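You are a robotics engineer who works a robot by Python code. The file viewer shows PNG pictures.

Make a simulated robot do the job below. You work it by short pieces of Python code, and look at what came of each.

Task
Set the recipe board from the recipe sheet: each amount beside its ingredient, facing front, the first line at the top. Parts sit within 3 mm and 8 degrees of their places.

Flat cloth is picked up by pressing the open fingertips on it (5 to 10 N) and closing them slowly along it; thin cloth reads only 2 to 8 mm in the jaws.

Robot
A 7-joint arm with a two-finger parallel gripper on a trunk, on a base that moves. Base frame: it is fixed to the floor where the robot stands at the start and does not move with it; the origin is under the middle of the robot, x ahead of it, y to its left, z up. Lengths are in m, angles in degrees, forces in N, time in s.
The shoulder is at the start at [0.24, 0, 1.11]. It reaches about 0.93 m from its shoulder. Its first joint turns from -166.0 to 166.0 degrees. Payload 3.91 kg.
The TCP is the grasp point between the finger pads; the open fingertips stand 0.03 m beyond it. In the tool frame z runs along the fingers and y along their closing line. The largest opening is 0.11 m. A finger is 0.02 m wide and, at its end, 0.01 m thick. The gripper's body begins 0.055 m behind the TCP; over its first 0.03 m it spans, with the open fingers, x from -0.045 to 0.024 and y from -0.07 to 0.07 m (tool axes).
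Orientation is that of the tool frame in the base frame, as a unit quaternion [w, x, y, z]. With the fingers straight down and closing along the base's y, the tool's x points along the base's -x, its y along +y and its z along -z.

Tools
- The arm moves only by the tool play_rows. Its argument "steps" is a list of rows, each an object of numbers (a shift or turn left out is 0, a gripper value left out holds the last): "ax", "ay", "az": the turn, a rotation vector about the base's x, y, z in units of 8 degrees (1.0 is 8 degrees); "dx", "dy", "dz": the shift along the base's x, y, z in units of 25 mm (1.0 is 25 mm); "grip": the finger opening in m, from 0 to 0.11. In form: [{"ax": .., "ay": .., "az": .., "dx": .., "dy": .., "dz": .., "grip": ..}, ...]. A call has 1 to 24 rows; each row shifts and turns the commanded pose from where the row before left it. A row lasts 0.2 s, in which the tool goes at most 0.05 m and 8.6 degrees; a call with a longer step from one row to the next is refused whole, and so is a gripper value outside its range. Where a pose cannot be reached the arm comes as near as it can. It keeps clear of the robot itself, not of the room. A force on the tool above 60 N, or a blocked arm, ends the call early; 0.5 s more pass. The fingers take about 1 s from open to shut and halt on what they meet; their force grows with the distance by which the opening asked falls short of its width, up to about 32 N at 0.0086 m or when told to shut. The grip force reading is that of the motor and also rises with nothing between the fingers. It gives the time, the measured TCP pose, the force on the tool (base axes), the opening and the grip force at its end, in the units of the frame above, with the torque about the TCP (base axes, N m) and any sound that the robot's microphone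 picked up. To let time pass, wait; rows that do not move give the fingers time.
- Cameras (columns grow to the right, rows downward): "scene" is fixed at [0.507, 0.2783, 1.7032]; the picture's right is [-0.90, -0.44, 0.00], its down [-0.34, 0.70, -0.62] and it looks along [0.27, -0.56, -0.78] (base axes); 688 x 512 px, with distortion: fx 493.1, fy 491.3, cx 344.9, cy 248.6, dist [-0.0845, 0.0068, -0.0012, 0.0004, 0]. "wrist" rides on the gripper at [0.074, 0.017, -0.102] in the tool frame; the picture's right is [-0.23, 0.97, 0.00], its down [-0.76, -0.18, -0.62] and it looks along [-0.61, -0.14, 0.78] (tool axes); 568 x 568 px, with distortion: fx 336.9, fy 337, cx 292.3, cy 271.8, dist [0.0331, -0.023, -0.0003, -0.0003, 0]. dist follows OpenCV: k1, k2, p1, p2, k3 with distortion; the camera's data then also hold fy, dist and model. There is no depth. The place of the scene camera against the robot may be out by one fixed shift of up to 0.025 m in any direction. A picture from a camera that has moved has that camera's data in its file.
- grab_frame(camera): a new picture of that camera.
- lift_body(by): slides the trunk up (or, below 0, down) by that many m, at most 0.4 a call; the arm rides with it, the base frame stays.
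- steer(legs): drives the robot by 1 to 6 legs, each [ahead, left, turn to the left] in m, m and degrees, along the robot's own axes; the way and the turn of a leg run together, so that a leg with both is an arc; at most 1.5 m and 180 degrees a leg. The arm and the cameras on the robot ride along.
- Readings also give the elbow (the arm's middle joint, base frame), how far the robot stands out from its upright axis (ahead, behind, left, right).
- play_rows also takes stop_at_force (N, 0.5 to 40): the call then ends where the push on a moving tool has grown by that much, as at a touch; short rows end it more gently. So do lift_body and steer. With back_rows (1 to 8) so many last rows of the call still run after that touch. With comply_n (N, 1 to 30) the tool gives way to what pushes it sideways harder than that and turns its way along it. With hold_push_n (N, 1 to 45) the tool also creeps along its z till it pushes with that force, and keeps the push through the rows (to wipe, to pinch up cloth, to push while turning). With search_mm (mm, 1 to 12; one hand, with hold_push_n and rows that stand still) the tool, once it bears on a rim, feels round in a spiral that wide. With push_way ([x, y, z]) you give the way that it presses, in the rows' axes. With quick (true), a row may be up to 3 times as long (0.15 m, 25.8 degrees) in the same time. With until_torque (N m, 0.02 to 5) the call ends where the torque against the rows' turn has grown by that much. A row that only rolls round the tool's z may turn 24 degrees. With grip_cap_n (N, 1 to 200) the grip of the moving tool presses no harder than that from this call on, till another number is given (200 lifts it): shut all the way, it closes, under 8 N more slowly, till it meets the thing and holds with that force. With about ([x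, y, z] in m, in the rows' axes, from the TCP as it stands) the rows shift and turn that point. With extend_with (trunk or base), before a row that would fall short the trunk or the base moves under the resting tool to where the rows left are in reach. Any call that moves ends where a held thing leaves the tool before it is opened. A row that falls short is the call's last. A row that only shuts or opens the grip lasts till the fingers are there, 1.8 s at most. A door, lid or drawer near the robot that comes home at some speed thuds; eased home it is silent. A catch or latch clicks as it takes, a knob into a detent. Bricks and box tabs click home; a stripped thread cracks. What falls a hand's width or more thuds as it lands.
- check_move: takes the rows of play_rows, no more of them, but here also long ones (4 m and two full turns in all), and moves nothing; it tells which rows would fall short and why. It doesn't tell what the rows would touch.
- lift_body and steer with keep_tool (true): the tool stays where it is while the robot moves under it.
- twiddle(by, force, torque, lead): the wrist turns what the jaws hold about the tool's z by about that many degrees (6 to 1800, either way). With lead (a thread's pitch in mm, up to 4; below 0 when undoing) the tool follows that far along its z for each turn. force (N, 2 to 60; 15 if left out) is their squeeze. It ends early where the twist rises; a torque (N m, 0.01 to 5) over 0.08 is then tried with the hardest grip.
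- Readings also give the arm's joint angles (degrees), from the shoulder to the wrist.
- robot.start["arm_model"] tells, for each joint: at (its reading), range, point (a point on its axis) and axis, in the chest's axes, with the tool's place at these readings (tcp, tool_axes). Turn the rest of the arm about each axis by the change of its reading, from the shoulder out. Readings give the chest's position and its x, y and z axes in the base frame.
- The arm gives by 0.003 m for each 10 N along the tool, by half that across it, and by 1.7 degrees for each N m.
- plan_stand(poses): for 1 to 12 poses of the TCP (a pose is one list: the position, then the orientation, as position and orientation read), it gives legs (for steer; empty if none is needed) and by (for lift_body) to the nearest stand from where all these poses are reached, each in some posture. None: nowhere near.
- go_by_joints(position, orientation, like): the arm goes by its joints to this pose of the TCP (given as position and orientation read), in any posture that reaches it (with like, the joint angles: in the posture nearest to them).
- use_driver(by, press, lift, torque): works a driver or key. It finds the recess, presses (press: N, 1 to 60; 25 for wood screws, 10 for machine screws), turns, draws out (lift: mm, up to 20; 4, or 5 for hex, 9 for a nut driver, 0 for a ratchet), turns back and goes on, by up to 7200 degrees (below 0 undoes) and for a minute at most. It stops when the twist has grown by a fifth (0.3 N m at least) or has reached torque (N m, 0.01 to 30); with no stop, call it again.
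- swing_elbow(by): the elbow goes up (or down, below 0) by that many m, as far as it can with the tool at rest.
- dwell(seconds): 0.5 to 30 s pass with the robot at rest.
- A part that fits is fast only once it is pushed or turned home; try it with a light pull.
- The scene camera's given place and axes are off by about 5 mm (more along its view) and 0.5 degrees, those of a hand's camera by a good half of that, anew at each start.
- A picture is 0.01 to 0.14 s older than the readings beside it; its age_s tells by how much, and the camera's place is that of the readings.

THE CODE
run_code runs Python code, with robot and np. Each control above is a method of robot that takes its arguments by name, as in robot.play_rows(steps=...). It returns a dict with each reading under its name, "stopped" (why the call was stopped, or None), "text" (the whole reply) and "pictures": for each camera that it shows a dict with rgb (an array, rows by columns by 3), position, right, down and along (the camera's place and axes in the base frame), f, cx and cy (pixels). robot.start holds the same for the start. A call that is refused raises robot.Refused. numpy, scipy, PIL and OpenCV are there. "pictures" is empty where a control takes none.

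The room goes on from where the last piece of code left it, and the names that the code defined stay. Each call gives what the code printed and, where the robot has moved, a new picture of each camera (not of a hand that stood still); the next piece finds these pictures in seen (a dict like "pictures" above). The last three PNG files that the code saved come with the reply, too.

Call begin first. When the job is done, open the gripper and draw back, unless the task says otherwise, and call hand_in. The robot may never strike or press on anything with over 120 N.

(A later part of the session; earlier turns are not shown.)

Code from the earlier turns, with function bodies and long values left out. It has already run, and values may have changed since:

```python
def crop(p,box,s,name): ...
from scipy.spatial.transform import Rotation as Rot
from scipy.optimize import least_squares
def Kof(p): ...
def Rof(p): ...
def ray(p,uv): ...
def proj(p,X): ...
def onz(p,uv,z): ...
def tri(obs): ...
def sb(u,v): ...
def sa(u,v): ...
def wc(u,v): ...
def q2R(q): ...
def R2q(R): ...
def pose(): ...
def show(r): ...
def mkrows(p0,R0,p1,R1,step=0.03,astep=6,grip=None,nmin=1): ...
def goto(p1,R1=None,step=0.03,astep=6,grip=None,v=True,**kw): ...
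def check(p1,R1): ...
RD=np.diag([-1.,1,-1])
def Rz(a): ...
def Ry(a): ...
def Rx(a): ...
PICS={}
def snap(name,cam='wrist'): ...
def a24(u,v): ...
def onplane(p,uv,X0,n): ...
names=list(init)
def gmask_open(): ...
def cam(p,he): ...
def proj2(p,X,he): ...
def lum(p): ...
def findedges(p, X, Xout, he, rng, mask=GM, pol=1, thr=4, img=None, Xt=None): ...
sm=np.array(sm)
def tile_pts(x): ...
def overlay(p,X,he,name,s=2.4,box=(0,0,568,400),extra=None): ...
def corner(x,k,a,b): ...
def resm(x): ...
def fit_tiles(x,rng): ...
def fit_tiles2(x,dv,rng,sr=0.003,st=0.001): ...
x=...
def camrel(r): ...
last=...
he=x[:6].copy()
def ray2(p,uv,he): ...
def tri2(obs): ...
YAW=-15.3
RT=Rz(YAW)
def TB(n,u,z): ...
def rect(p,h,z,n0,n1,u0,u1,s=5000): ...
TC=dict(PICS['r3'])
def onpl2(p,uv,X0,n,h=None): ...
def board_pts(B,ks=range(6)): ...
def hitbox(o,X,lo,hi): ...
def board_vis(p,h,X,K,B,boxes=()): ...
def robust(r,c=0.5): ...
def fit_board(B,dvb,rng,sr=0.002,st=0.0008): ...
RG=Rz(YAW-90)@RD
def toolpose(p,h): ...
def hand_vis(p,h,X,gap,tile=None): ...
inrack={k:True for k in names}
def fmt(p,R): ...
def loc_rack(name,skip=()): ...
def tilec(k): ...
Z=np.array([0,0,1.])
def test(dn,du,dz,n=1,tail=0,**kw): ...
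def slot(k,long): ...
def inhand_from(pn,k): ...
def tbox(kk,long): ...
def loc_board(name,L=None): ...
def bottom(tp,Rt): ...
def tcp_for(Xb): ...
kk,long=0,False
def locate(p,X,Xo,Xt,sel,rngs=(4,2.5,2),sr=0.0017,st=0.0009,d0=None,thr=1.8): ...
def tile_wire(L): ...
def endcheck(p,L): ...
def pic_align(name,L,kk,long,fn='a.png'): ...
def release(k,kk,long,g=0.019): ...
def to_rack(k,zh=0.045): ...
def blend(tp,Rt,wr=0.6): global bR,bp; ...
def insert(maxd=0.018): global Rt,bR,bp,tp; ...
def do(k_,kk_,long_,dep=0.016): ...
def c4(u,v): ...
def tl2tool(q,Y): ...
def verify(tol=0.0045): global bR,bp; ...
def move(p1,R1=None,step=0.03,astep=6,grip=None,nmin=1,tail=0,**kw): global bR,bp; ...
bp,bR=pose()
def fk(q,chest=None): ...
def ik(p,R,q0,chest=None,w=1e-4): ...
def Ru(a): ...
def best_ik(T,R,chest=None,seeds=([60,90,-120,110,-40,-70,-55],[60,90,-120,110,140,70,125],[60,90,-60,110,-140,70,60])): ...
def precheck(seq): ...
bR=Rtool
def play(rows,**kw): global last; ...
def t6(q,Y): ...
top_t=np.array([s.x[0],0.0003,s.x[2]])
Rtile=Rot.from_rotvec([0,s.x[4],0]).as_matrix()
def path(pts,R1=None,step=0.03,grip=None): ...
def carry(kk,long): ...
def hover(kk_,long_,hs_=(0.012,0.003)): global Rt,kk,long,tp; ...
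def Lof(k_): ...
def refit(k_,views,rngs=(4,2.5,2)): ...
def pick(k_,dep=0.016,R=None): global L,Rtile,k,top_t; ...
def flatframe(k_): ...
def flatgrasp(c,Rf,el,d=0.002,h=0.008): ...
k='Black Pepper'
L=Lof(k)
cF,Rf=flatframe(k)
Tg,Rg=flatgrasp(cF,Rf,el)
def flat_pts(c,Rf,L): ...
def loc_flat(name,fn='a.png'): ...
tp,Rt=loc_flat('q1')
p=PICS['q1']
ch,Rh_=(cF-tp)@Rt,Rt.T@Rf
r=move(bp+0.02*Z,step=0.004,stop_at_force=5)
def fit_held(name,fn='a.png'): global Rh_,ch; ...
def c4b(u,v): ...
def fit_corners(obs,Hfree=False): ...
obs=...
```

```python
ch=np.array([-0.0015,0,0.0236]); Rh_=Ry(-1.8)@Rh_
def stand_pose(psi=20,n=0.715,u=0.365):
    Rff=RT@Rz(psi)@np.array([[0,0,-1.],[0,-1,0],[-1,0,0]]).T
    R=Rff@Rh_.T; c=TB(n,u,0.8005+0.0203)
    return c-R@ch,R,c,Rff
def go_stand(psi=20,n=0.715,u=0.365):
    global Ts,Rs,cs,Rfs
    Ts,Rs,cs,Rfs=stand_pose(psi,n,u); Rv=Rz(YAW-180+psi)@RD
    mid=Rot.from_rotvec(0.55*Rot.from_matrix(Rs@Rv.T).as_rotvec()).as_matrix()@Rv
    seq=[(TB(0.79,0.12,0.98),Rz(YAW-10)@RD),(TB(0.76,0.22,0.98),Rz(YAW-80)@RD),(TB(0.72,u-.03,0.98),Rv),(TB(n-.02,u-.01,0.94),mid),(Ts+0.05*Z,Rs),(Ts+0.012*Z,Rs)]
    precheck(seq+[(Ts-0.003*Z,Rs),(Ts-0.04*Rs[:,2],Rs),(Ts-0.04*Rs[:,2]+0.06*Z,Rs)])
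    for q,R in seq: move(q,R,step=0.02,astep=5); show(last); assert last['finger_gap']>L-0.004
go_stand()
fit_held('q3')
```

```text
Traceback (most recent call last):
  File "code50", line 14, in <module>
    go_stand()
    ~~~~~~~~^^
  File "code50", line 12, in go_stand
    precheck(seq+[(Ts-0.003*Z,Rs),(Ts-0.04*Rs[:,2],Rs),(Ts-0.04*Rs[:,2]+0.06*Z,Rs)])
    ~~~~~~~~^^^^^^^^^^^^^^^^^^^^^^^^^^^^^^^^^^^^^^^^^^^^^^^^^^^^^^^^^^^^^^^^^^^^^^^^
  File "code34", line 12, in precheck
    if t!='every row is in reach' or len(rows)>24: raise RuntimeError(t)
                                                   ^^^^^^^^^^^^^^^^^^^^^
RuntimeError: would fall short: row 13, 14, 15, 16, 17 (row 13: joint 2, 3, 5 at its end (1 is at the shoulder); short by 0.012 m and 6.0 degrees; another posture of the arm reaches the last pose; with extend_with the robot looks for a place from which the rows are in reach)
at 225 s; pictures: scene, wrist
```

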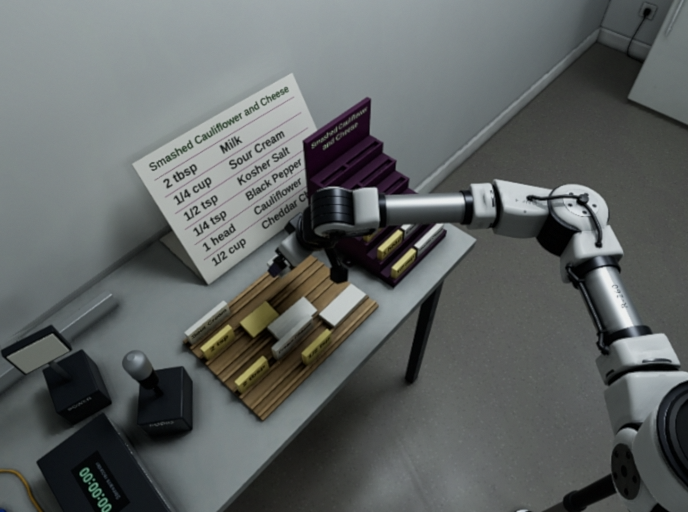

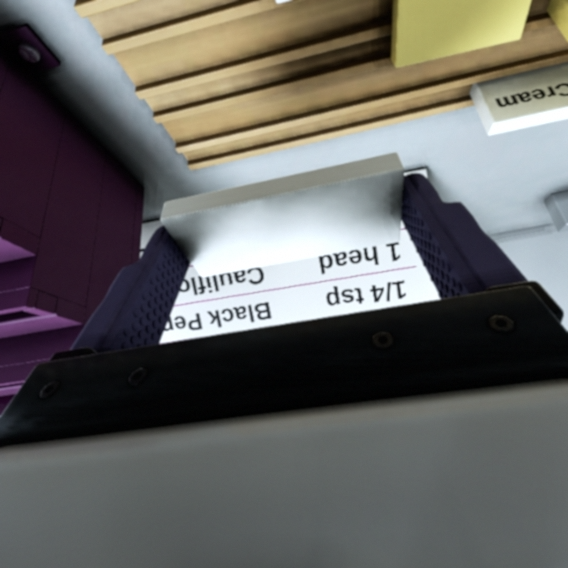

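```python
def stand_seq(psi,n,u):
    Ts,Rs,cs,Rfs=stand_pose(psi,n,u); Rv=Rz(YAW-180+psi)@RD
    mid=Rot.from_rotvec(0.55*Rot.from_matrix(Rs@Rv.T).as_rotvec()).as_matrix()@Rv
    seq=[(TB(0.79,0.12,0.98),Rz(YAW-10)@RD),(TB(0.76,0.22,0.98),Rz(YAW-80)@RD),(TB(0.72,u-.03,0.98),Rv),(TB(n-.02,u-.01,0.94),mid),(Ts+0.05*Z,Rs),(Ts+0.012*Z,Rs)]
    return seq,[(Ts-0.003*Z,Rs),(Ts-0.04*Rs[:,2],Rs),(Ts-0.04*Rs[:,2]+0.06*Z,Rs)]
for psi in(10,5,0,-8):
    for u in(0.30,0.345,0.38):
        a,b=stand_seq(psi,0.712,u)
        try: precheck(a+b); r1_='ok'
        except Exception as e: r1_=str(e)[:110]
        Rr_=Rz(YAW-270+psi)@RD
        try: precheck(a[:3]+[(TB(0.718,u,0.92),Rr_),(TB(0.718,u,0.855),Rr_)]); r2_='ok'
        except Exception as e: r2_=str(e)[:90]
        print(psi,u,r1_,'|',r2_)
```

```text
10 0.3 would fall short: row 13, 14, 15, 16, 17 (row 13: joint 3, 5 at its end (1 is at the shoulder); short by 0.003 | ok
10 0.345 would fall short: row 15 (row 15: joint 3, 5 at its end (1 is at the shoulder); short by 0.008 m and 1.0 degre | ok
10 0.38 ok | ok
5 0.3 ok | ok
5 0.345 ok | ok
5 0.38 ok | ok
0 0.3 ok | ok
0 0.345 ok | ok
0 0.38 ok | ok
-8 0.3 ok | ok
-8 0.345 ok | ok
-8 0.38 ok | ok
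at 225 s; pictures: scene, wrist
```

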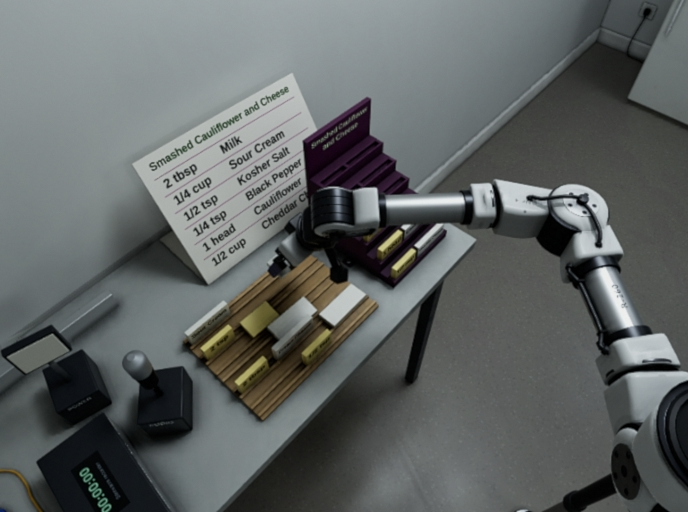

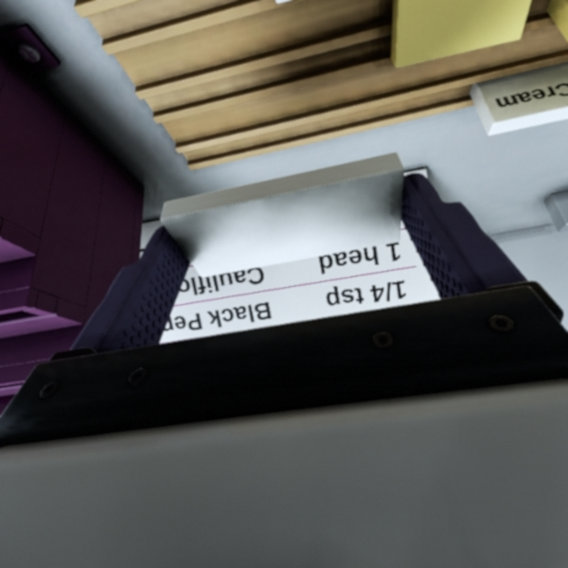

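```python
def go_stand(psi=0,n=0.715,u=0.355):
    global Ts,Rs,cs,Rfs
    Ts,Rs,cs,Rfs=stand_pose(psi,n,u); a,b=stand_seq(psi,n,u)
    precheck(a+b)
    for q,R in a: move(q,R,step=0.02,astep=5); assert last['finger_gap']>L-0.004
    show(last)
go_stand()
fit_held('q3')
```

```text
t 239.5 pos [0.7599, 0.1607, 0.841] F [0.5, 0.0, -0.6] gap 0.0991 gf 31.8 J [13.1, 96.9, -131.7, 114.7, -163.7, 102.2, 137.2] elb [0.5941, -0.058, 1.1251] chest [0.1398, 0.0003, 1.1074] stopped None
at 240 s; pictures: scene, wrist, a.png
```

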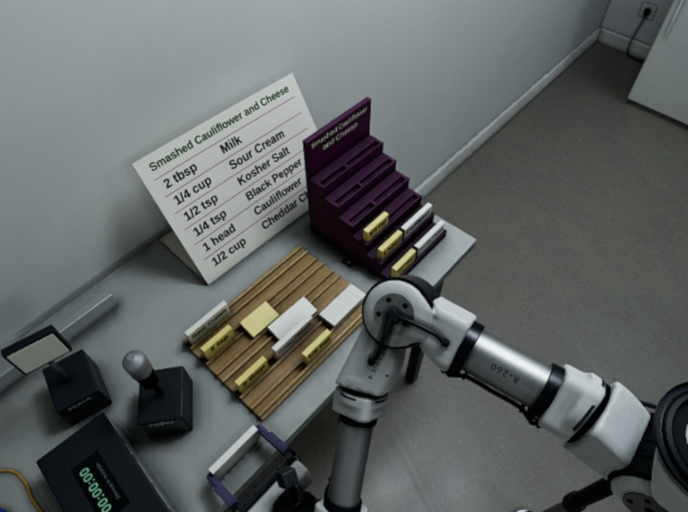

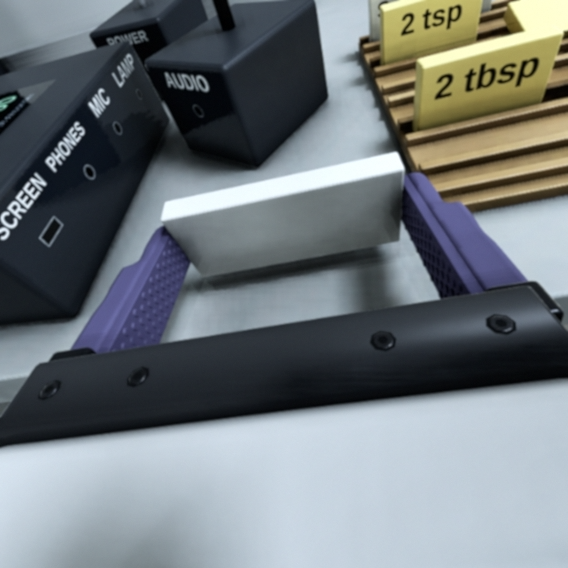

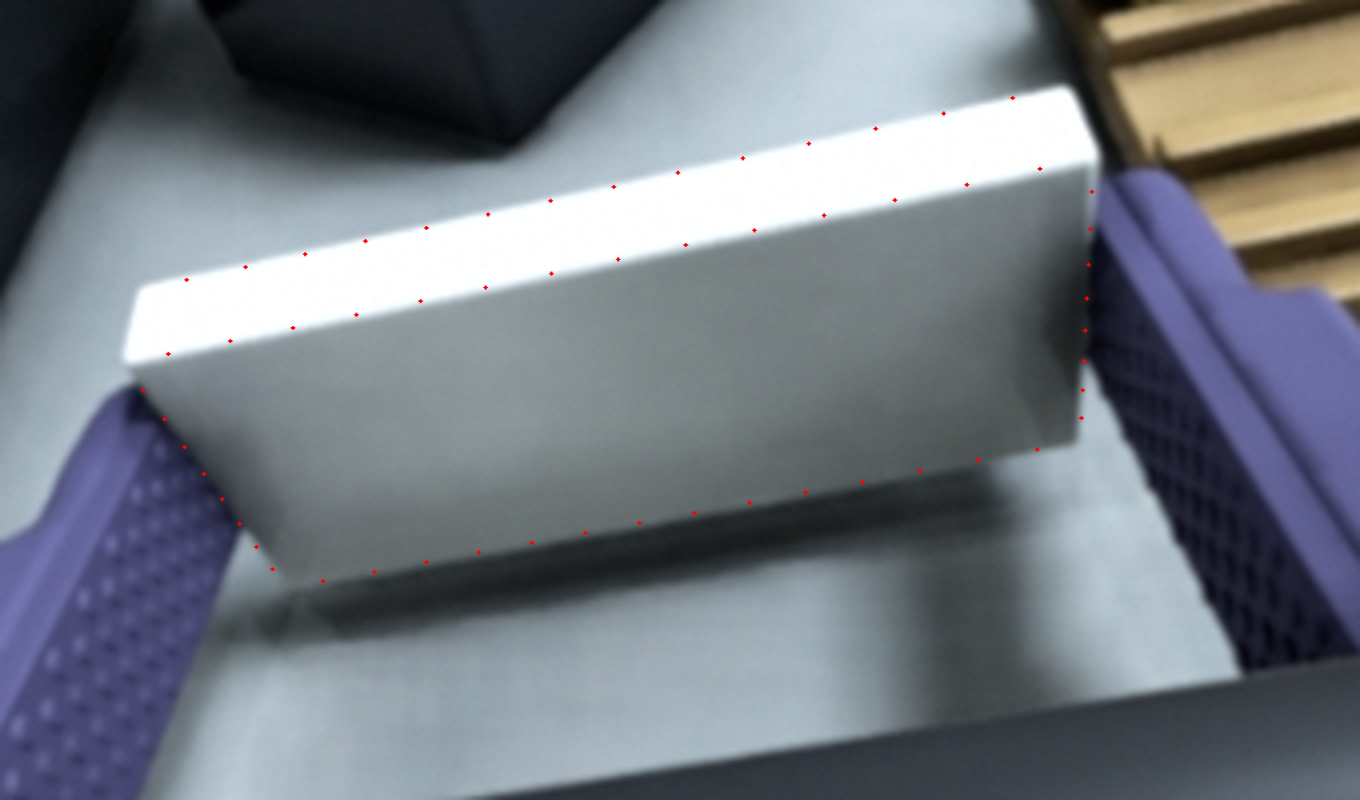

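```python
def set_down():
    global bR,stood
    r=move(bp-0.018*Z,step=0.0008,stop_at_force=2.5); show(last); assert r['stopped']
    tp,Rt=pose(); c=tp+Rt@ch; print('  back-face centre',(c@RT*1000).round(1)); assert c[2]<0.8245
    bR=Rs; Rf_=Rt@Rh_
    stood=c-0.006*Rf_[:,2]; stood[2]=0.8405
    play([dict(grip=min(0.11,L+0.014))]); show(last)
    precheck([(bp-0.035*Rs[:,2],Rs),(bp-0.035*Rs[:,2]+0.07*Z,Rs)])
    move(bp-0.035*Rs[:,2],step=0.005); move(bp+0.07*Z,step=0.015); show(last)
set_down()
```

```text
STOPPED stopped in row 20: the force on the tool changed by as much as was ask
t 244.0 pos [0.7591, 0.1611, 0.8271] F [-0.5, 0.4, 0.5] gap 0.0991 gf 31.7 J [12.0, 95.2, -133.3, 112.9, -164.5, 102.0, 138.3] elb [0.5974, -0.0493, 1.1196] chest [0.1412, -0.0012, 1.1107] stopped stopped in row 20: the force on the tool changed by as much as was asked; the commanded pose now lies on the row's line, as far along as the tool got
  back-face centre [712.4 355.8 820.4]
t 244.6 pos [0.759, 0.1611, 0.827] F [0.1, 0.2, 0.5] gap 0.1097 gf 0.0 J [12.0, 95.2, -133.3, 112.9, -164.4, 102.0, 138.2] elb [0.5974, -0.0493, 1.1196] chest [0.1412, -0.0012, 1.1107] stopped None
t 247.8 pos [0.7271, 0.1699, 0.9055] F [0.9, 0.7, -0.1] gap 0.1097 gf 0.1 J [11.2, 104.2, -129.5, 122.5, -155.4, 106.2, 139.9] elb [0.5923, -0.0445, 1.1924] chest [0.1397, -0.0001, 1.1244] stopped None
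at 248 s; pictures: scene, wrist
```

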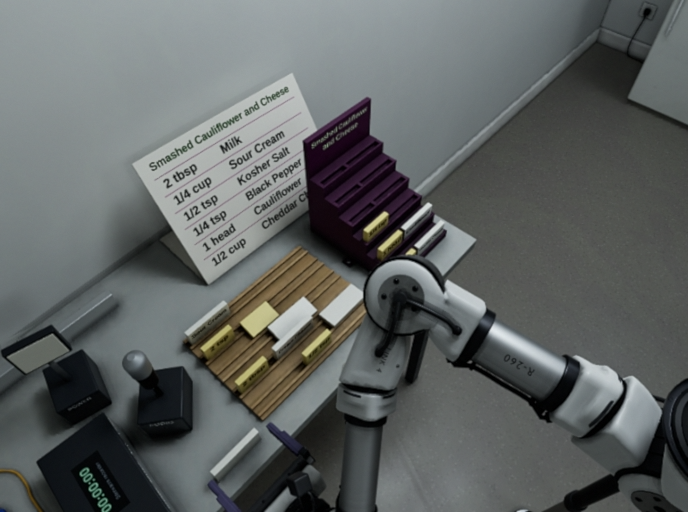

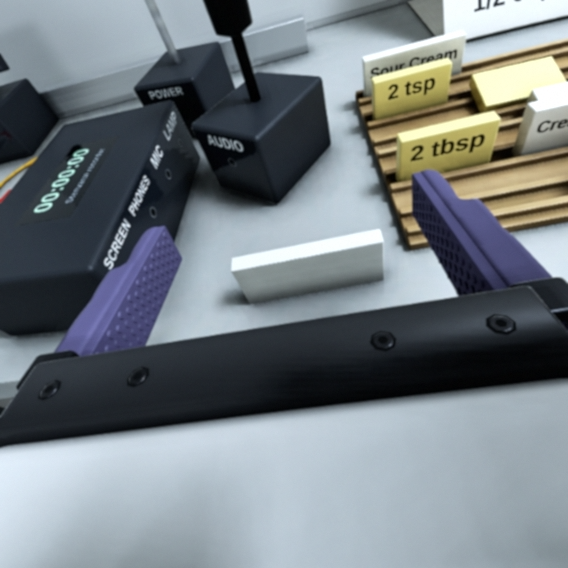

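```python
RR=Rz(YAW-270)@RD
def free_pts(c,R,L):
    n,u=R[:,1],R[:,0]
    X=c+sm[:,:1]*0.0061*n+sm[:,1:2]*L/2*u
    return X,X+1e-3*(sm[:,2:3]*n+sm[:,3:4]*u),X+1e-3*(sm[:,3:4]*n+sm[:,2:3]*u)
def loc_free(name,c,R,fn='a.png',rngs=(6,4,2.5,2),st=0.002):
    p=snap(name); X,Xo,Xt=free_pts(c,R,L); sel=hand_vis(p,he,X,last['finger_gap'])
    d,n,m=locate(p,X,Xo,Xt,sel,rngs=rngs,st=st,thr=2.5); tp,Rt=toolpose(p,he+d)
    print('  tile top in tool',((c-tp)@Rt*1000).round(1),'rot err',np.degrees(Rot.from_matrix(R.T@Rt).as_rotvec()).round(2),n,'res %.2f'%m,'vis-belief',((tp-bp)@RT*1000).round(1))
    overlay(p,X,he+d,fn,s=4,box=(180,20,400,330),extra=p['e'][p['ok']]); return tp,Rt
def over_stood():
    Rv=Rz(YAW-180)@RD; c=stood@RT
    mid=Rot.from_rotvec(0.5*Rot.from_matrix(Rs@Rv.T).as_rotvec()).as_matrix()@Rv
    seq=[(TB(0.70,c[1],0.94),mid),(TB(c[0],c[1],0.94),Rv),(TB(c[0],c[1],0.93),RR),(stood+0.05*Z,RR)]
    precheck(seq+[(stood+0.014*Z,RR),(stood+0.11*Z,RR)])
    for i,(q,R) in enumerate(seq): move(q,R,step=0.02,astep=6,grip=0.032)
    show(last)
over_stood()
tp,Rt=loc_free('w0_',stood,RR)
```

```text
t 255.5 pos [0.7877, 0.1522, 0.8901] F [0.5, 0.0, 0.7] gap 0.032 gf 0.1 J [26.7, 99.8, -103.6, 87.5, -79.3, 76.9, 163.9] elb [0.574, -0.1297, 1.1688] chest [0.1407, -0.0007, 1.1167] stopped None
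  tile top in tool [-0.1  2.  48.7] rot err [-0.03 -0.15  0.24] 19 res 0.25 vis-belief [ 2.  -0.3 -1.3]
at 256 s; pictures: scene, wrist, a.png
```

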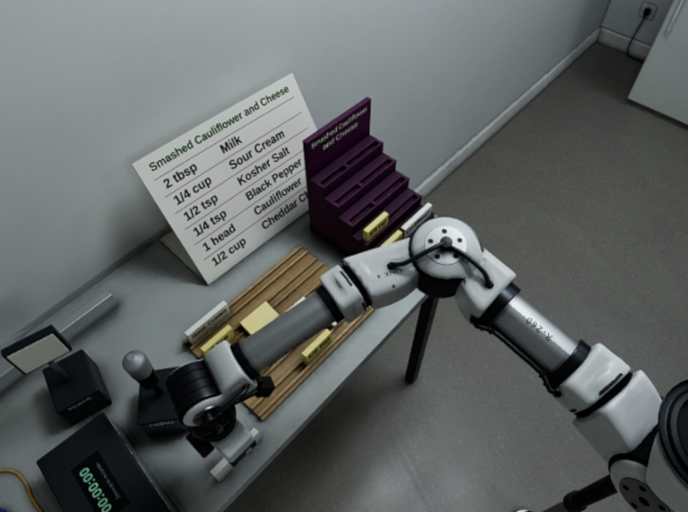

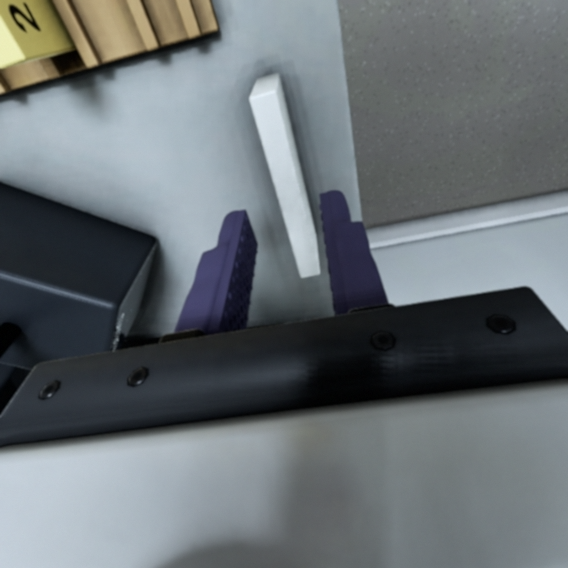

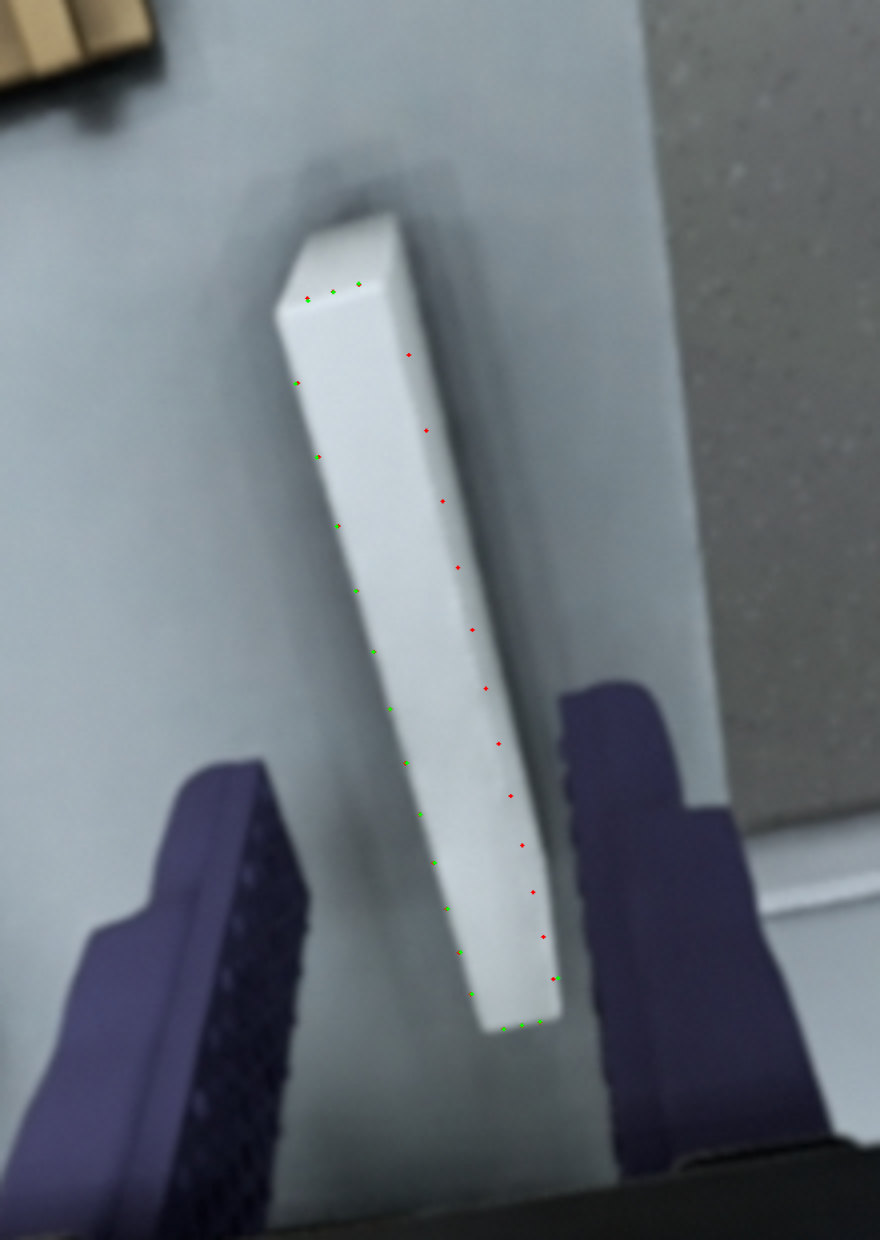

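```python
def take_stood(dep=0.016):
    global top_t,Rtile,tp,Rt
    blend(tp,Rt,0.4)
    r=move(stood+(0.03-dep)*Z,RR,step=0.005,stop_at_force=5); assert not r['stopped']
    tp,Rt=loc_free('w1',stood,RR,'b.png',rngs=(4,2.5,2),st=0.0012)
    top_t=(stood-tp)@Rt; assert abs(top_t[1])<0.002; top_t[1]=0.0003
    Rtile=Rot.from_rotvec([0,Rot.from_matrix(Rt.T@RR).as_rotvec()[1],0]).as_matrix()
    play([dict(grip=0.018)]); play([dict(grip=0.0)]); show(last); assert 0.009<last['finger_gap']<0.013
    c=stood@RT
    seq=[(bp+0.02*Z,RR),(TB(c[0],c[1],0.96),RR),(TB(0.73,0.24,0.97),Rz(YAW-180)@RD),(TB(0.76,0.10,0.97),RG)]
    precheck(seq)
    for i,(q,R) in enumerate(seq): move(q,R,step=0.005 if i==0 else 0.02,astep=6)
    show(last)
take_stood(); carry(2,True); hover(2,True)
```

```text
tile top in tool [ 0.3 -0.3 14.6] rot err [-0.04 -0.16  0.24] 22 res 0.40 vis-belief [-0.3  0.2  0.6]
t 258.9 pos [0.7854, 0.1548, 0.8545] F [0.0, 0.9, 0.1] gap 0.0108 gf 32.0 J [26.1, 97.3, -106.0, 87.4, -81.6, 74.3, 164.6] elb [0.5769, -0.1277, 1.1503] chest [0.1406, -0.0007, 1.1167] stopped None
t 268.6 pos [0.7583, -0.1051, 0.9724] F [-0.4, 0.0, 0.1] gap 0.0108 gf 32.3 J [60.0, 97.2, -86.5, 96.6, -82.6, 92.5, -37.8] elb [0.4484, -0.2936, 1.1557] chest [0.1405, 0.0002, 1.109] stopped None
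t 272.6 pos [0.7347, -0.4492, 0.9826] F [0.9, 0.9, -1.5] gap 0.0108 gf 32.0 J [69.6, 96.8, -88.5, 54.1, -85.3, 95.1, -89.7] elb [0.3968, -0.3209, 1.1519] chest [0.1405, 0.0003, 1.109] stopped None
  vis nuz [ 827.4 -240.1  949.6] rot [ 0.05 -0.25 -0.13] n 68 res 0.27 | read nuz [ 827.3 -240.5  949.3] rot [-0.07 -0.09 -0.23] | belief nuz [ 829.2 -240.4  948.8] rot [-0.16  0.   -0.13]
  bottom - slot [-1.5141  0.5126 12.8694] end 0.18649076971216233
  vis nuz [ 829.9 -240.6  939.8] rot [-0.25  0.16 -0.2 ] n 58 res 0.32 | read nuz [ 830.1 -240.2  940.5] rot [-0.27  0.21 -0.23] | belief nuz [ 829.2 -240.2  939.8] rot [-0.16  0.   -0.13]
  bottom - slot [ 0.6001 -0.4886  3.051 ] end 0.10872325384949227
  vis nuz [ 829.3 -239.5  939.8] rot [-0.31  0.11 -0.09] n 56 res 0.30 | read nuz [ 829.5 -239.3  939.9] rot [-0.27  0.21 -0.07] | belief nuz [ 828.8 -239.9  939.8] rot [-0.16  0.   -0.13]
  bottom - slot [0.0474 0.6284 2.9936] end 0.1430758640555807
  vis nuz [ 829.3 -239.7  939.7] rot [-0.29  0.13 -0.12] n 57 res 0.28 | read nuz [ 829.5 -239.5  939.9] rot [-0.27  0.21 -0.07] | belief nuz [ 828.7 -240.3  939.8] rot [-0.16  0.   -0.13]
  bottom - slot [-0.0357  0.4367  2.9522] end 0.07598280299331989
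  vis nuz [ 829.2 -240.4  940.1] rot [-0.28  0.09 -0.14] n 56 res 0.32 | read nuz [ 829.9 -241.6  940.5] rot [-0.27  0.21 -0.07] | belief nuz [ 828.8 -240.6  939.8] rot [-0.16  0.   -0.13]
  bottom - slot [-0.0336 -0.3397  3.2932] end 0.11795653511460953
at 277 s; pictures: scene, wrist, b.png, a.png
```

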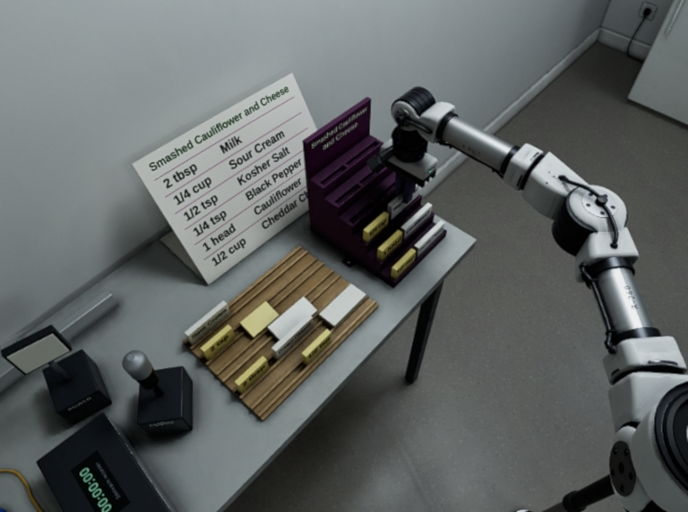

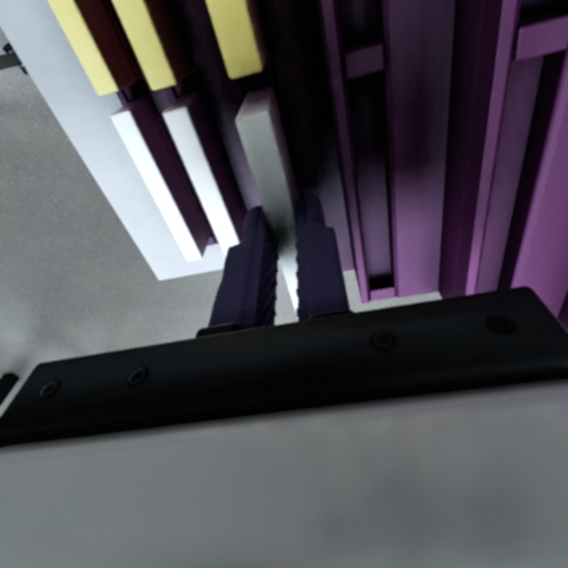

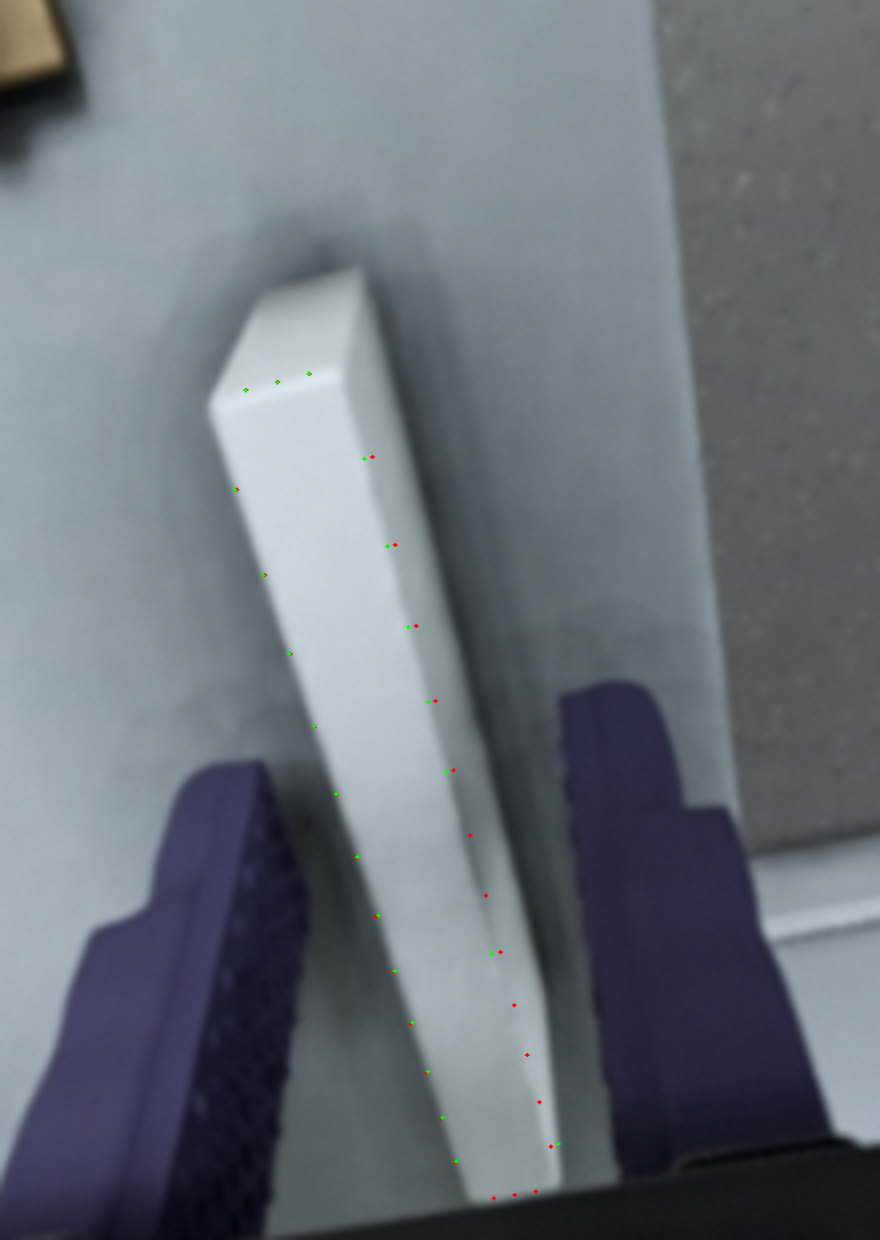

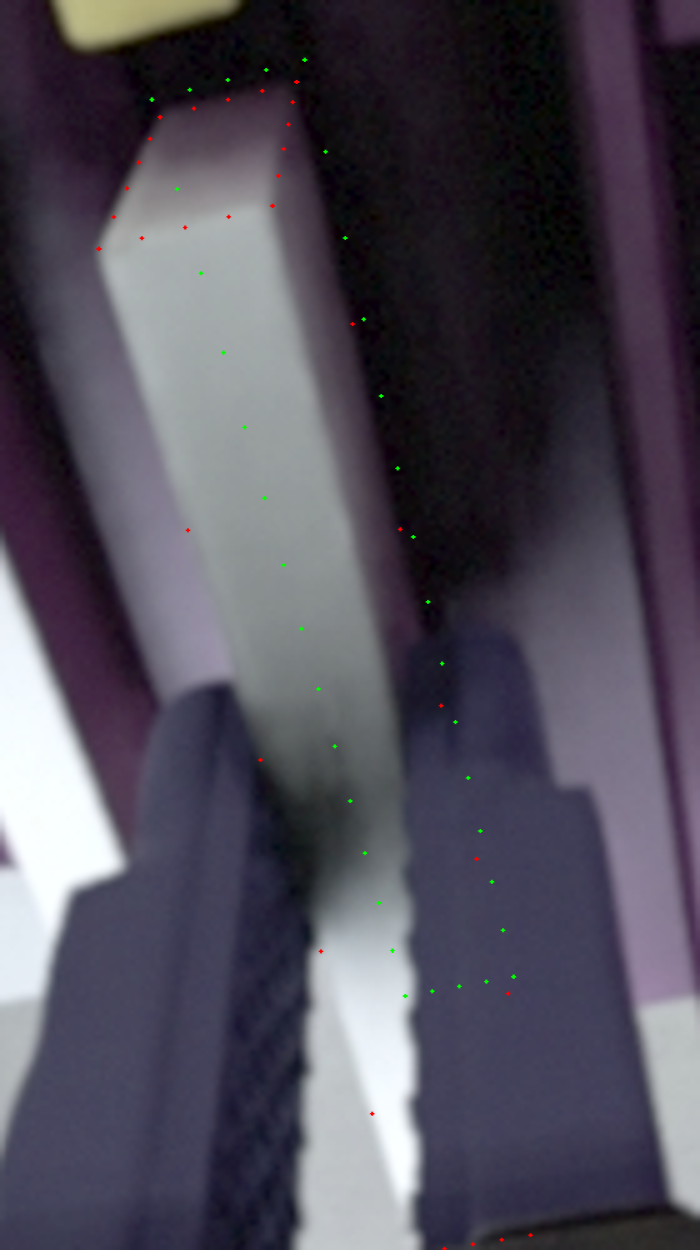

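```python
ok=insert(); print('SEATED',ok)
if ok:
    release(k,kk,long)
    path([TB(0.815,0.0,1.0)],RG,grip=0.11)
    path([TB(0.76,0.03,1.0)],Rz(YAW)@RD); show(last)
    p=snap('sc','scene'); crop(p,(330,170,470,300),8,'b.png')
else: pic_align('p2',L,kk,long)
```

```text
STOPPED stopped in row 17: the force on the tool changed by as much as was ask
  F [-0.5, -0.8, 0.9] [0.04, -0.02, 0.0]
  vis nuz [ 829.3 -240.1  926.9] rot [-0.25  0.29 -0.19] n 43 res 0.19 | read nuz [ 828.5 -240.5  928.1] rot [-0.27  0.21 -0.07] | belief nuz [ 828.5 -240.5  928.1] rot [-0.16  0.   -0.13]
  seated? bottom - slot [-0.1352  0.0216 -9.8512]
SEATED True
t 281.8 pos [0.7357, -0.4505, 0.928] F [-0.2, -0.5, -0.3] gap 0.0189 gf 0.1 J [69.7, 92.8, -90.9, 55.0, -87.4, 91.1, -89.2] elb [0.4005, -0.3246, 1.1233] chest [0.1405, 0.0003, 1.109] stopped None
t 289.7 pos [0.7405, -0.1719, 0.9999] F [-0.1, 0.4, 0.9] gap 0.1099 gf 0.0 J [67.0, 97.0, -82.2, 95.2, -82.4, 96.9, -135.6] elb [0.4127, -0.3151, 1.1592] chest [0.1405, 0.0003, 1.109] stopped None
at 290 s; pictures: scene, wrist, b.png
```

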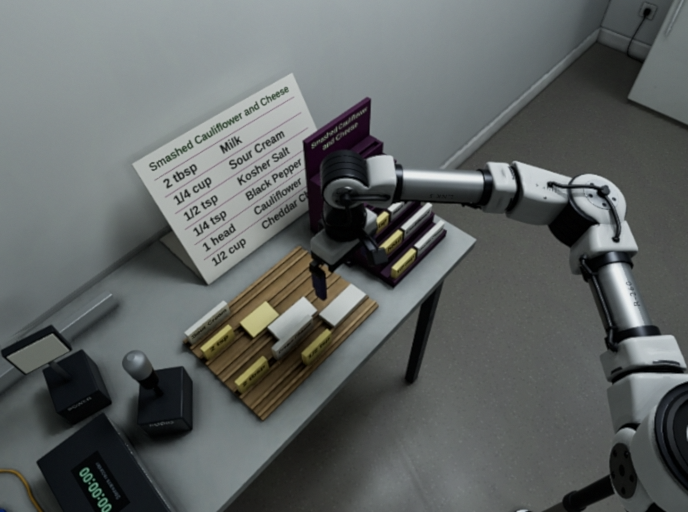

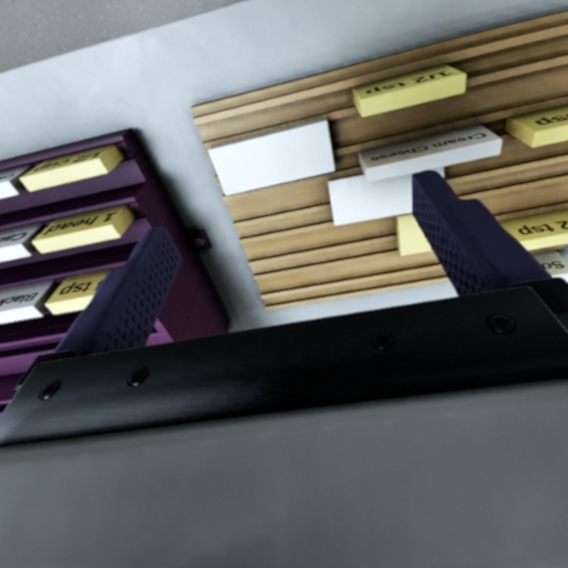

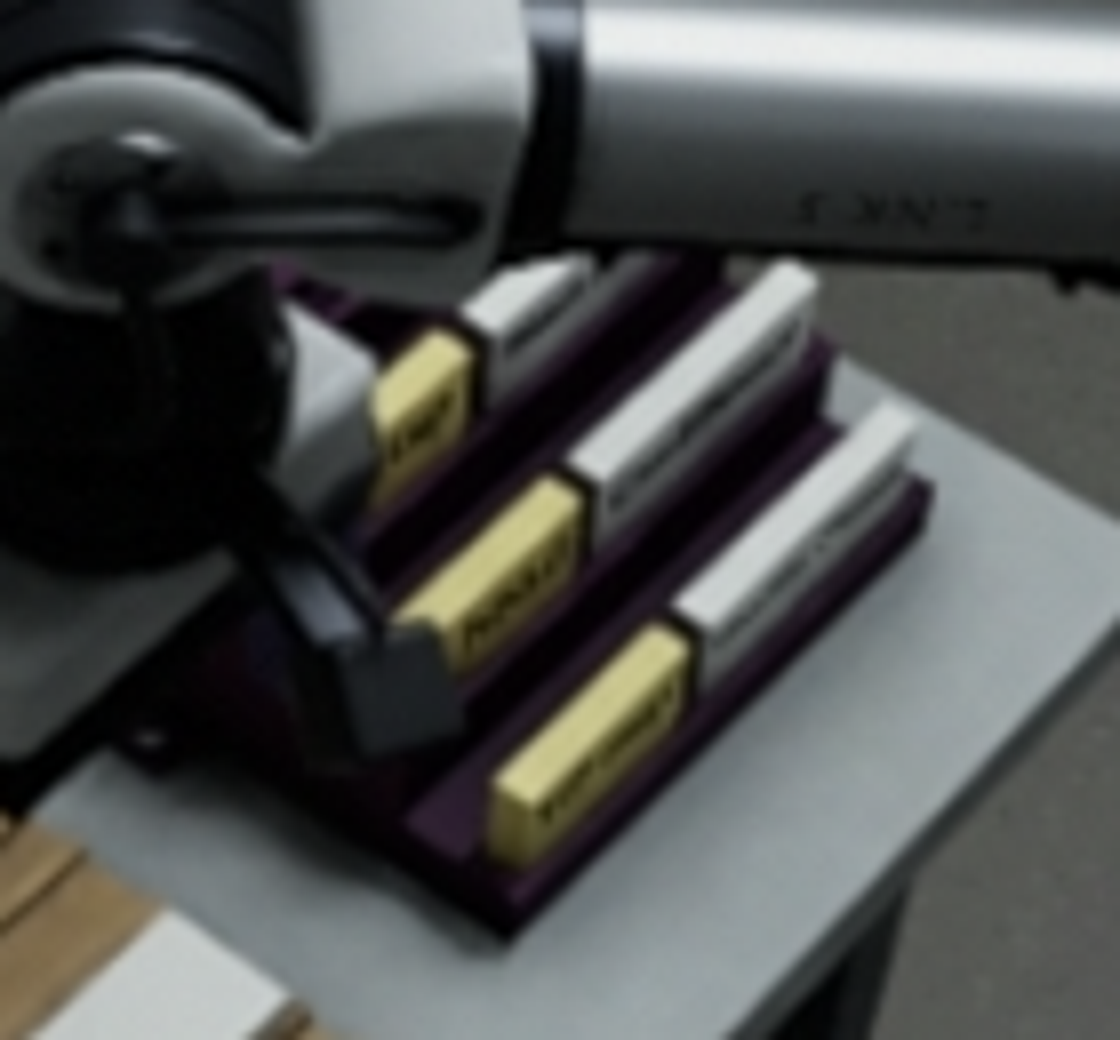

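```python
path([TB(0.72,0.20,1.02)],Rz(YAW)@RD)
last=robot.steer(legs=[[0.08,-0.11,0]]); print(last['text'])
bp,bR=pose()
path([TB(0.78,0.11,1.0)],Rz(YAW)@RD); show(last)
p=snap('m0'); X,Xo,Xt=tile_pts(x)
sel=np.repeat([inrack[k_] for k_ in names],len(sm))&hand_vis(p,he,X,0.11)
d,n,m=locate(p,X,Xo,Xt,sel,rngs=(6,4,2.5,2),st=0.003,sr=0.003); print(n,m,(Rof(p)@d[3:]*1000).round(1),np.degrees(Rof(p)@d[:3]).round(2))
overlay(p,X[np.repeat([inrack[k_] for k_ in names],len(sm))],he,'a.png')
```

```text
time_s: 293.2
position: [0.8267, -0.1101, 1.0201]
orientation: [0.001, 0.134, 0.991, 0.0]
wrist_force: [0.0, -0.7, -0.3]
ft_torque: [0.04, 0.01, 0.0]
finger_gap: 0.1099
grasp_force: 0.0
joint angles: [50.5, 99.5, -81.0, 99.5, -79.2, 97.1, -114.2]
elbow: [0.5718, -0.3623, 1.1725]
trunk travel left (down, up): [-0.624, 0.059]
robot x, y, heading: [0.0772, -0.1104, 0.1]
stands out: [0.797, 0.34, 0.34, 0.34]
chest position: [0.2197, -0.1116, 1.1086]
chest axes: [[1.0, -0.0001, -0.0003], [0.0001, 1.0, 0.0001], [0.0003, -0.0001, 1.0]]
t 294.0 pos [0.7822, -0.0997, 1.0003] F [0.0, -0.3, -0.4] gap 0.1099 gf 0.1 J [54.3, 98.3, -81.3, 110.0, -79.5, 95.1, -107.7] elb [0.5543, -0.3818, 1.167] chest [0.2198, -0.1118, 1.1086] stopped None
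97 0.12781056233910923 [-0.5 -0.6  0.5] [-0.04 -0.12  0.09]
at 294 s; pictures: scene, wrist, a.png
```

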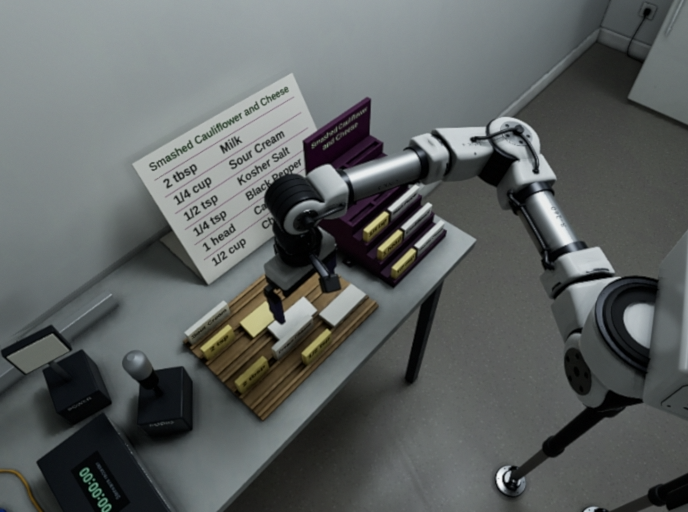

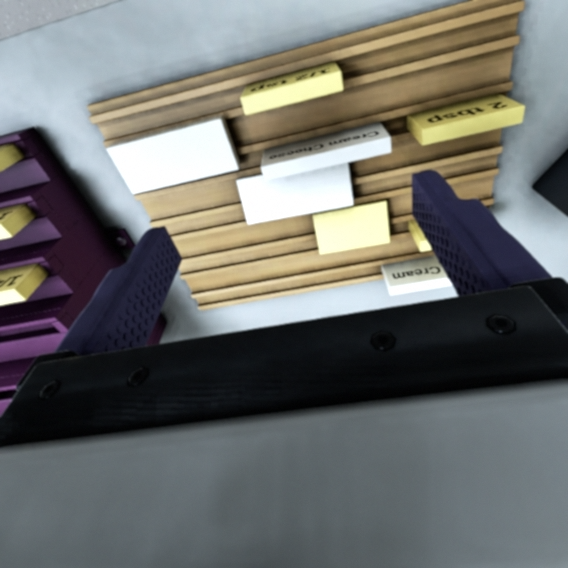

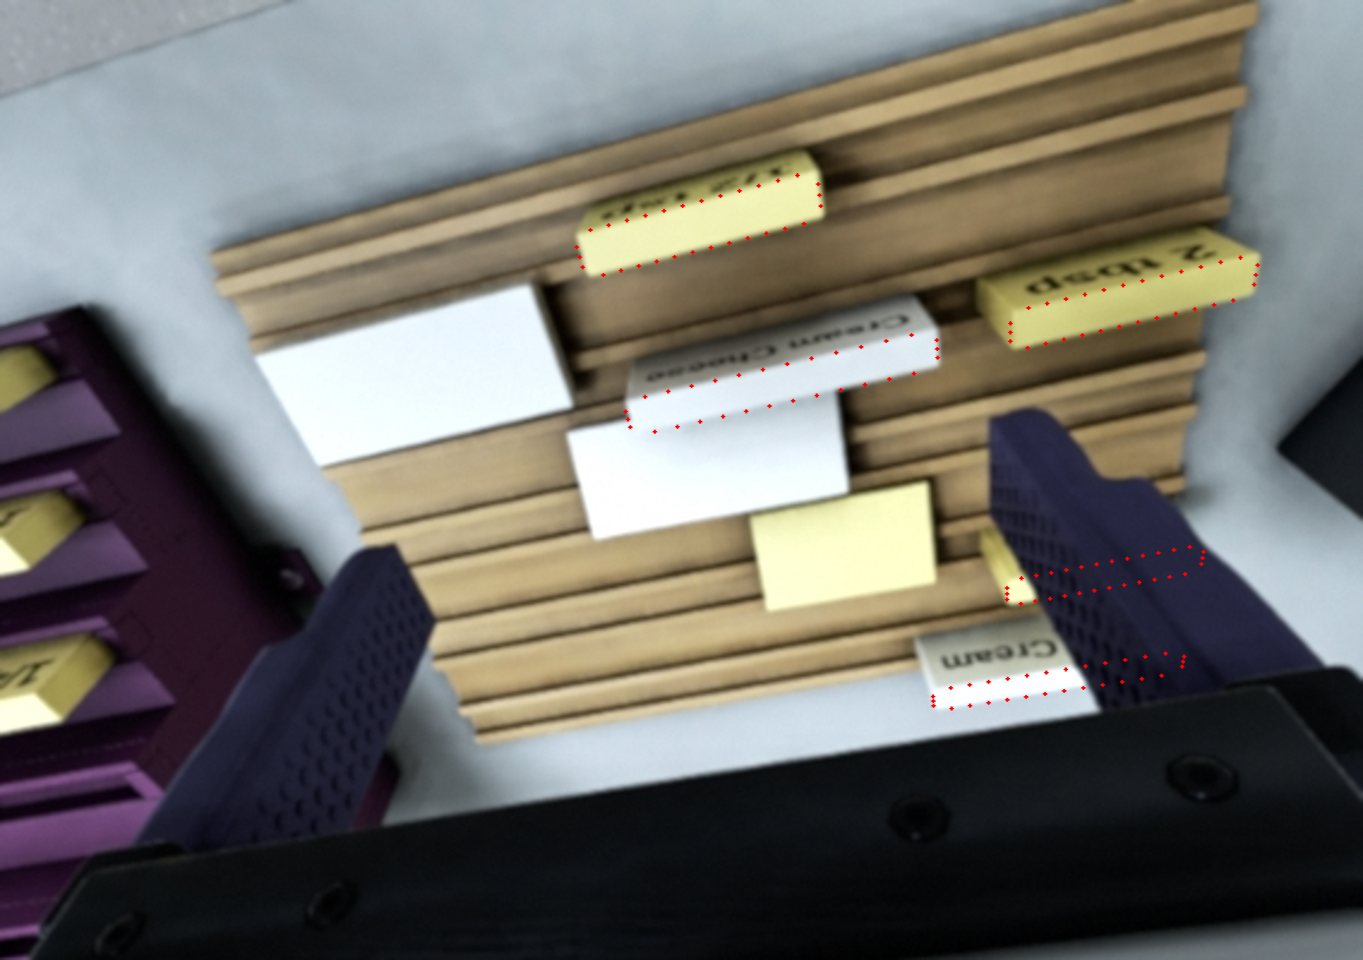

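```python
path([TB(0.76,0.118,0.95)],RG,grip=0.028)
path([tilec('1/2 tsp')+0.042*Z],RG); show(last)
pick('1/2 tsp'); carry(3,False); hover(3,False)
ok=insert(); print('SEATED',ok)
if ok: release(k,kk,long)
else: pic_align('p2',L,kk,long,'b.png')
```

```text
t 298.5 pos [0.7573, -0.0847, 0.8921] F [0.1, -0.4, 0.0] gap 0.0281 gf 0.0 J [54.2, 97.4, -96.5, 116.7, -86.3, 81.0, -12.9] elb [0.559, -0.3777, 1.1496] chest [0.2198, -0.1118, 1.1087] stopped None
  vis nuz [752.1 118.2 891.4] rot [-0.1  -0.    0.04] n 53 res 0.56 | read nuz [752.8 118.1 892.1] rot [-0.07 -0.09  0.03] | belief nuz [753.4 118.5 890.6] rot [ 0.  0. -0.]
  vis nuz [753.9 117.5 861.9] rot [-0.14 -0.03 -0.11] n 29 res 0.28 | read nuz [753.2 117.4 862. ] rot [ 0.02 -0.16  0.03] | belief nuz [753.4 118.5 862.6] rot [ 0.  0. -0.]
  in hand [ 1.0696 -0.5744 13.2849]
t 300.8 pos [0.7575, -0.0855, 0.862] F [0.1, 0.3, 0.0] gap 0.0109 gf 31.6 J [53.6, 95.4, -99.7, 116.1, -89.5, 78.9, -12.6] elb [0.5609, -0.3827, 1.1382] chest [0.2197, -0.1118, 1.1086] stopped None
t 303.4 pos [0.758, -0.0839, 0.9474] F [0.1, 0.4, -0.1] gap 0.0109 gf 31.3 J [54.8, 99.9, -89.6, 115.9, -81.0, 86.0, -13.8] elb [0.5529, -0.3819, 1.1715] chest [0.219, -0.111, 1.1107] stopped None
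t 307.4 pos [0.7997, -0.372, 1.0103] F [0.3, 0.5, 0.5] gap 0.0109 gf 31.9 J [74.7, 100.9, -85.4, 90.7, -79.0, 94.5, -57.8] elb [0.4473, -0.4443, 1.1802] chest [0.219, -0.111, 1.1107] stopped None
  vis nuz [ 869.3 -147.5  977.4] rot [-0.04 -0.16 -0.09] n 76 res 0.23 | read nuz [ 870.  -149.2  978.3] rot [-0.05 -0.25  0.09] | belief nuz [ 869.3 -147.5  977.6] rot [-0.14  0.   -0.13]
  bottom - slot [ 0.2101  0.0972 11.8612] end -0.11073333618909359
  vis nuz [ 868.7 -147.7  968.6] rot [-0.05 -0.18 -0.16] n 69 res 0.24 | read nuz [ 868.8 -147.5  968.8] rot [-0.05 -0.25  0.09] | belief nuz [ 869.3 -147.1  968.6] rot [-0.14  0.   -0.13]
  bottom - slot [-0.4374 -0.5199  3.0416] end 0.22686781068073647
  vis nuz [ 871.  -147.   969.1] rot [ 0.01 -0.05 -0.1 ] n 52 res 0.31 | read nuz [ 869.5 -147.2  968.6] rot [-0.07 -0.09  0.09] | belief nuz [ 869.6 -146.7  968.6] rot [-0.14  0.   -0.13]
  bottom - slot [1.808  0.2571 3.4774] end 0.21037848482317045
  vis nuz [ 867.9 -147.1  968.1] rot [-0.06 -0.13 -0.07] n 65 res 0.22 | read nuz [ 868.8 -146.4  968.2] rot [-0.14 -0.18  0.09] | belief nuz [ 868.3 -146.9  968.6] rot [-0.14  0.   -0.13]
  bottom - slot [-1.2484  0.0073  2.526 ] end 0.2020733869601346
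  vis nuz [ 870.5 -146.9  968.9] rot [ 0.05 -0.07 -0.09] n 53 res 0.23 | read nuz [ 868.7 -148.5  968.6] rot [-0.05 -0.25  0.09] | belief nuz [ 869.2 -146.9  968.6] rot [-0.14  0.   -0.13]
  bottom - slot [1.2511 0.3217 3.2949] end 0.19537141643719003
STOPPED stopped in row 7: the force on the tool changed by as much as was aske
  F [0.1, -1.5, -0.3] [-0.04, -0.06, -0.04]
  vis nuz [ 870.2 -147.2  965.3] rot [-0.02 -0.15 -0.12] n 48 res 0.20 | read nuz [ 869.4 -146.7  964.7] rot [-0.07 -0.09 -0.14] | belief nuz [ 869.4 -146.7  964.7] rot [-0.14  0.   -0.13]
  seated? bottom - slot [ 1.0106 -0.0609 -0.2945]
SEATED False
at 314 s; pictures: scene, wrist, a.png, b.png
```

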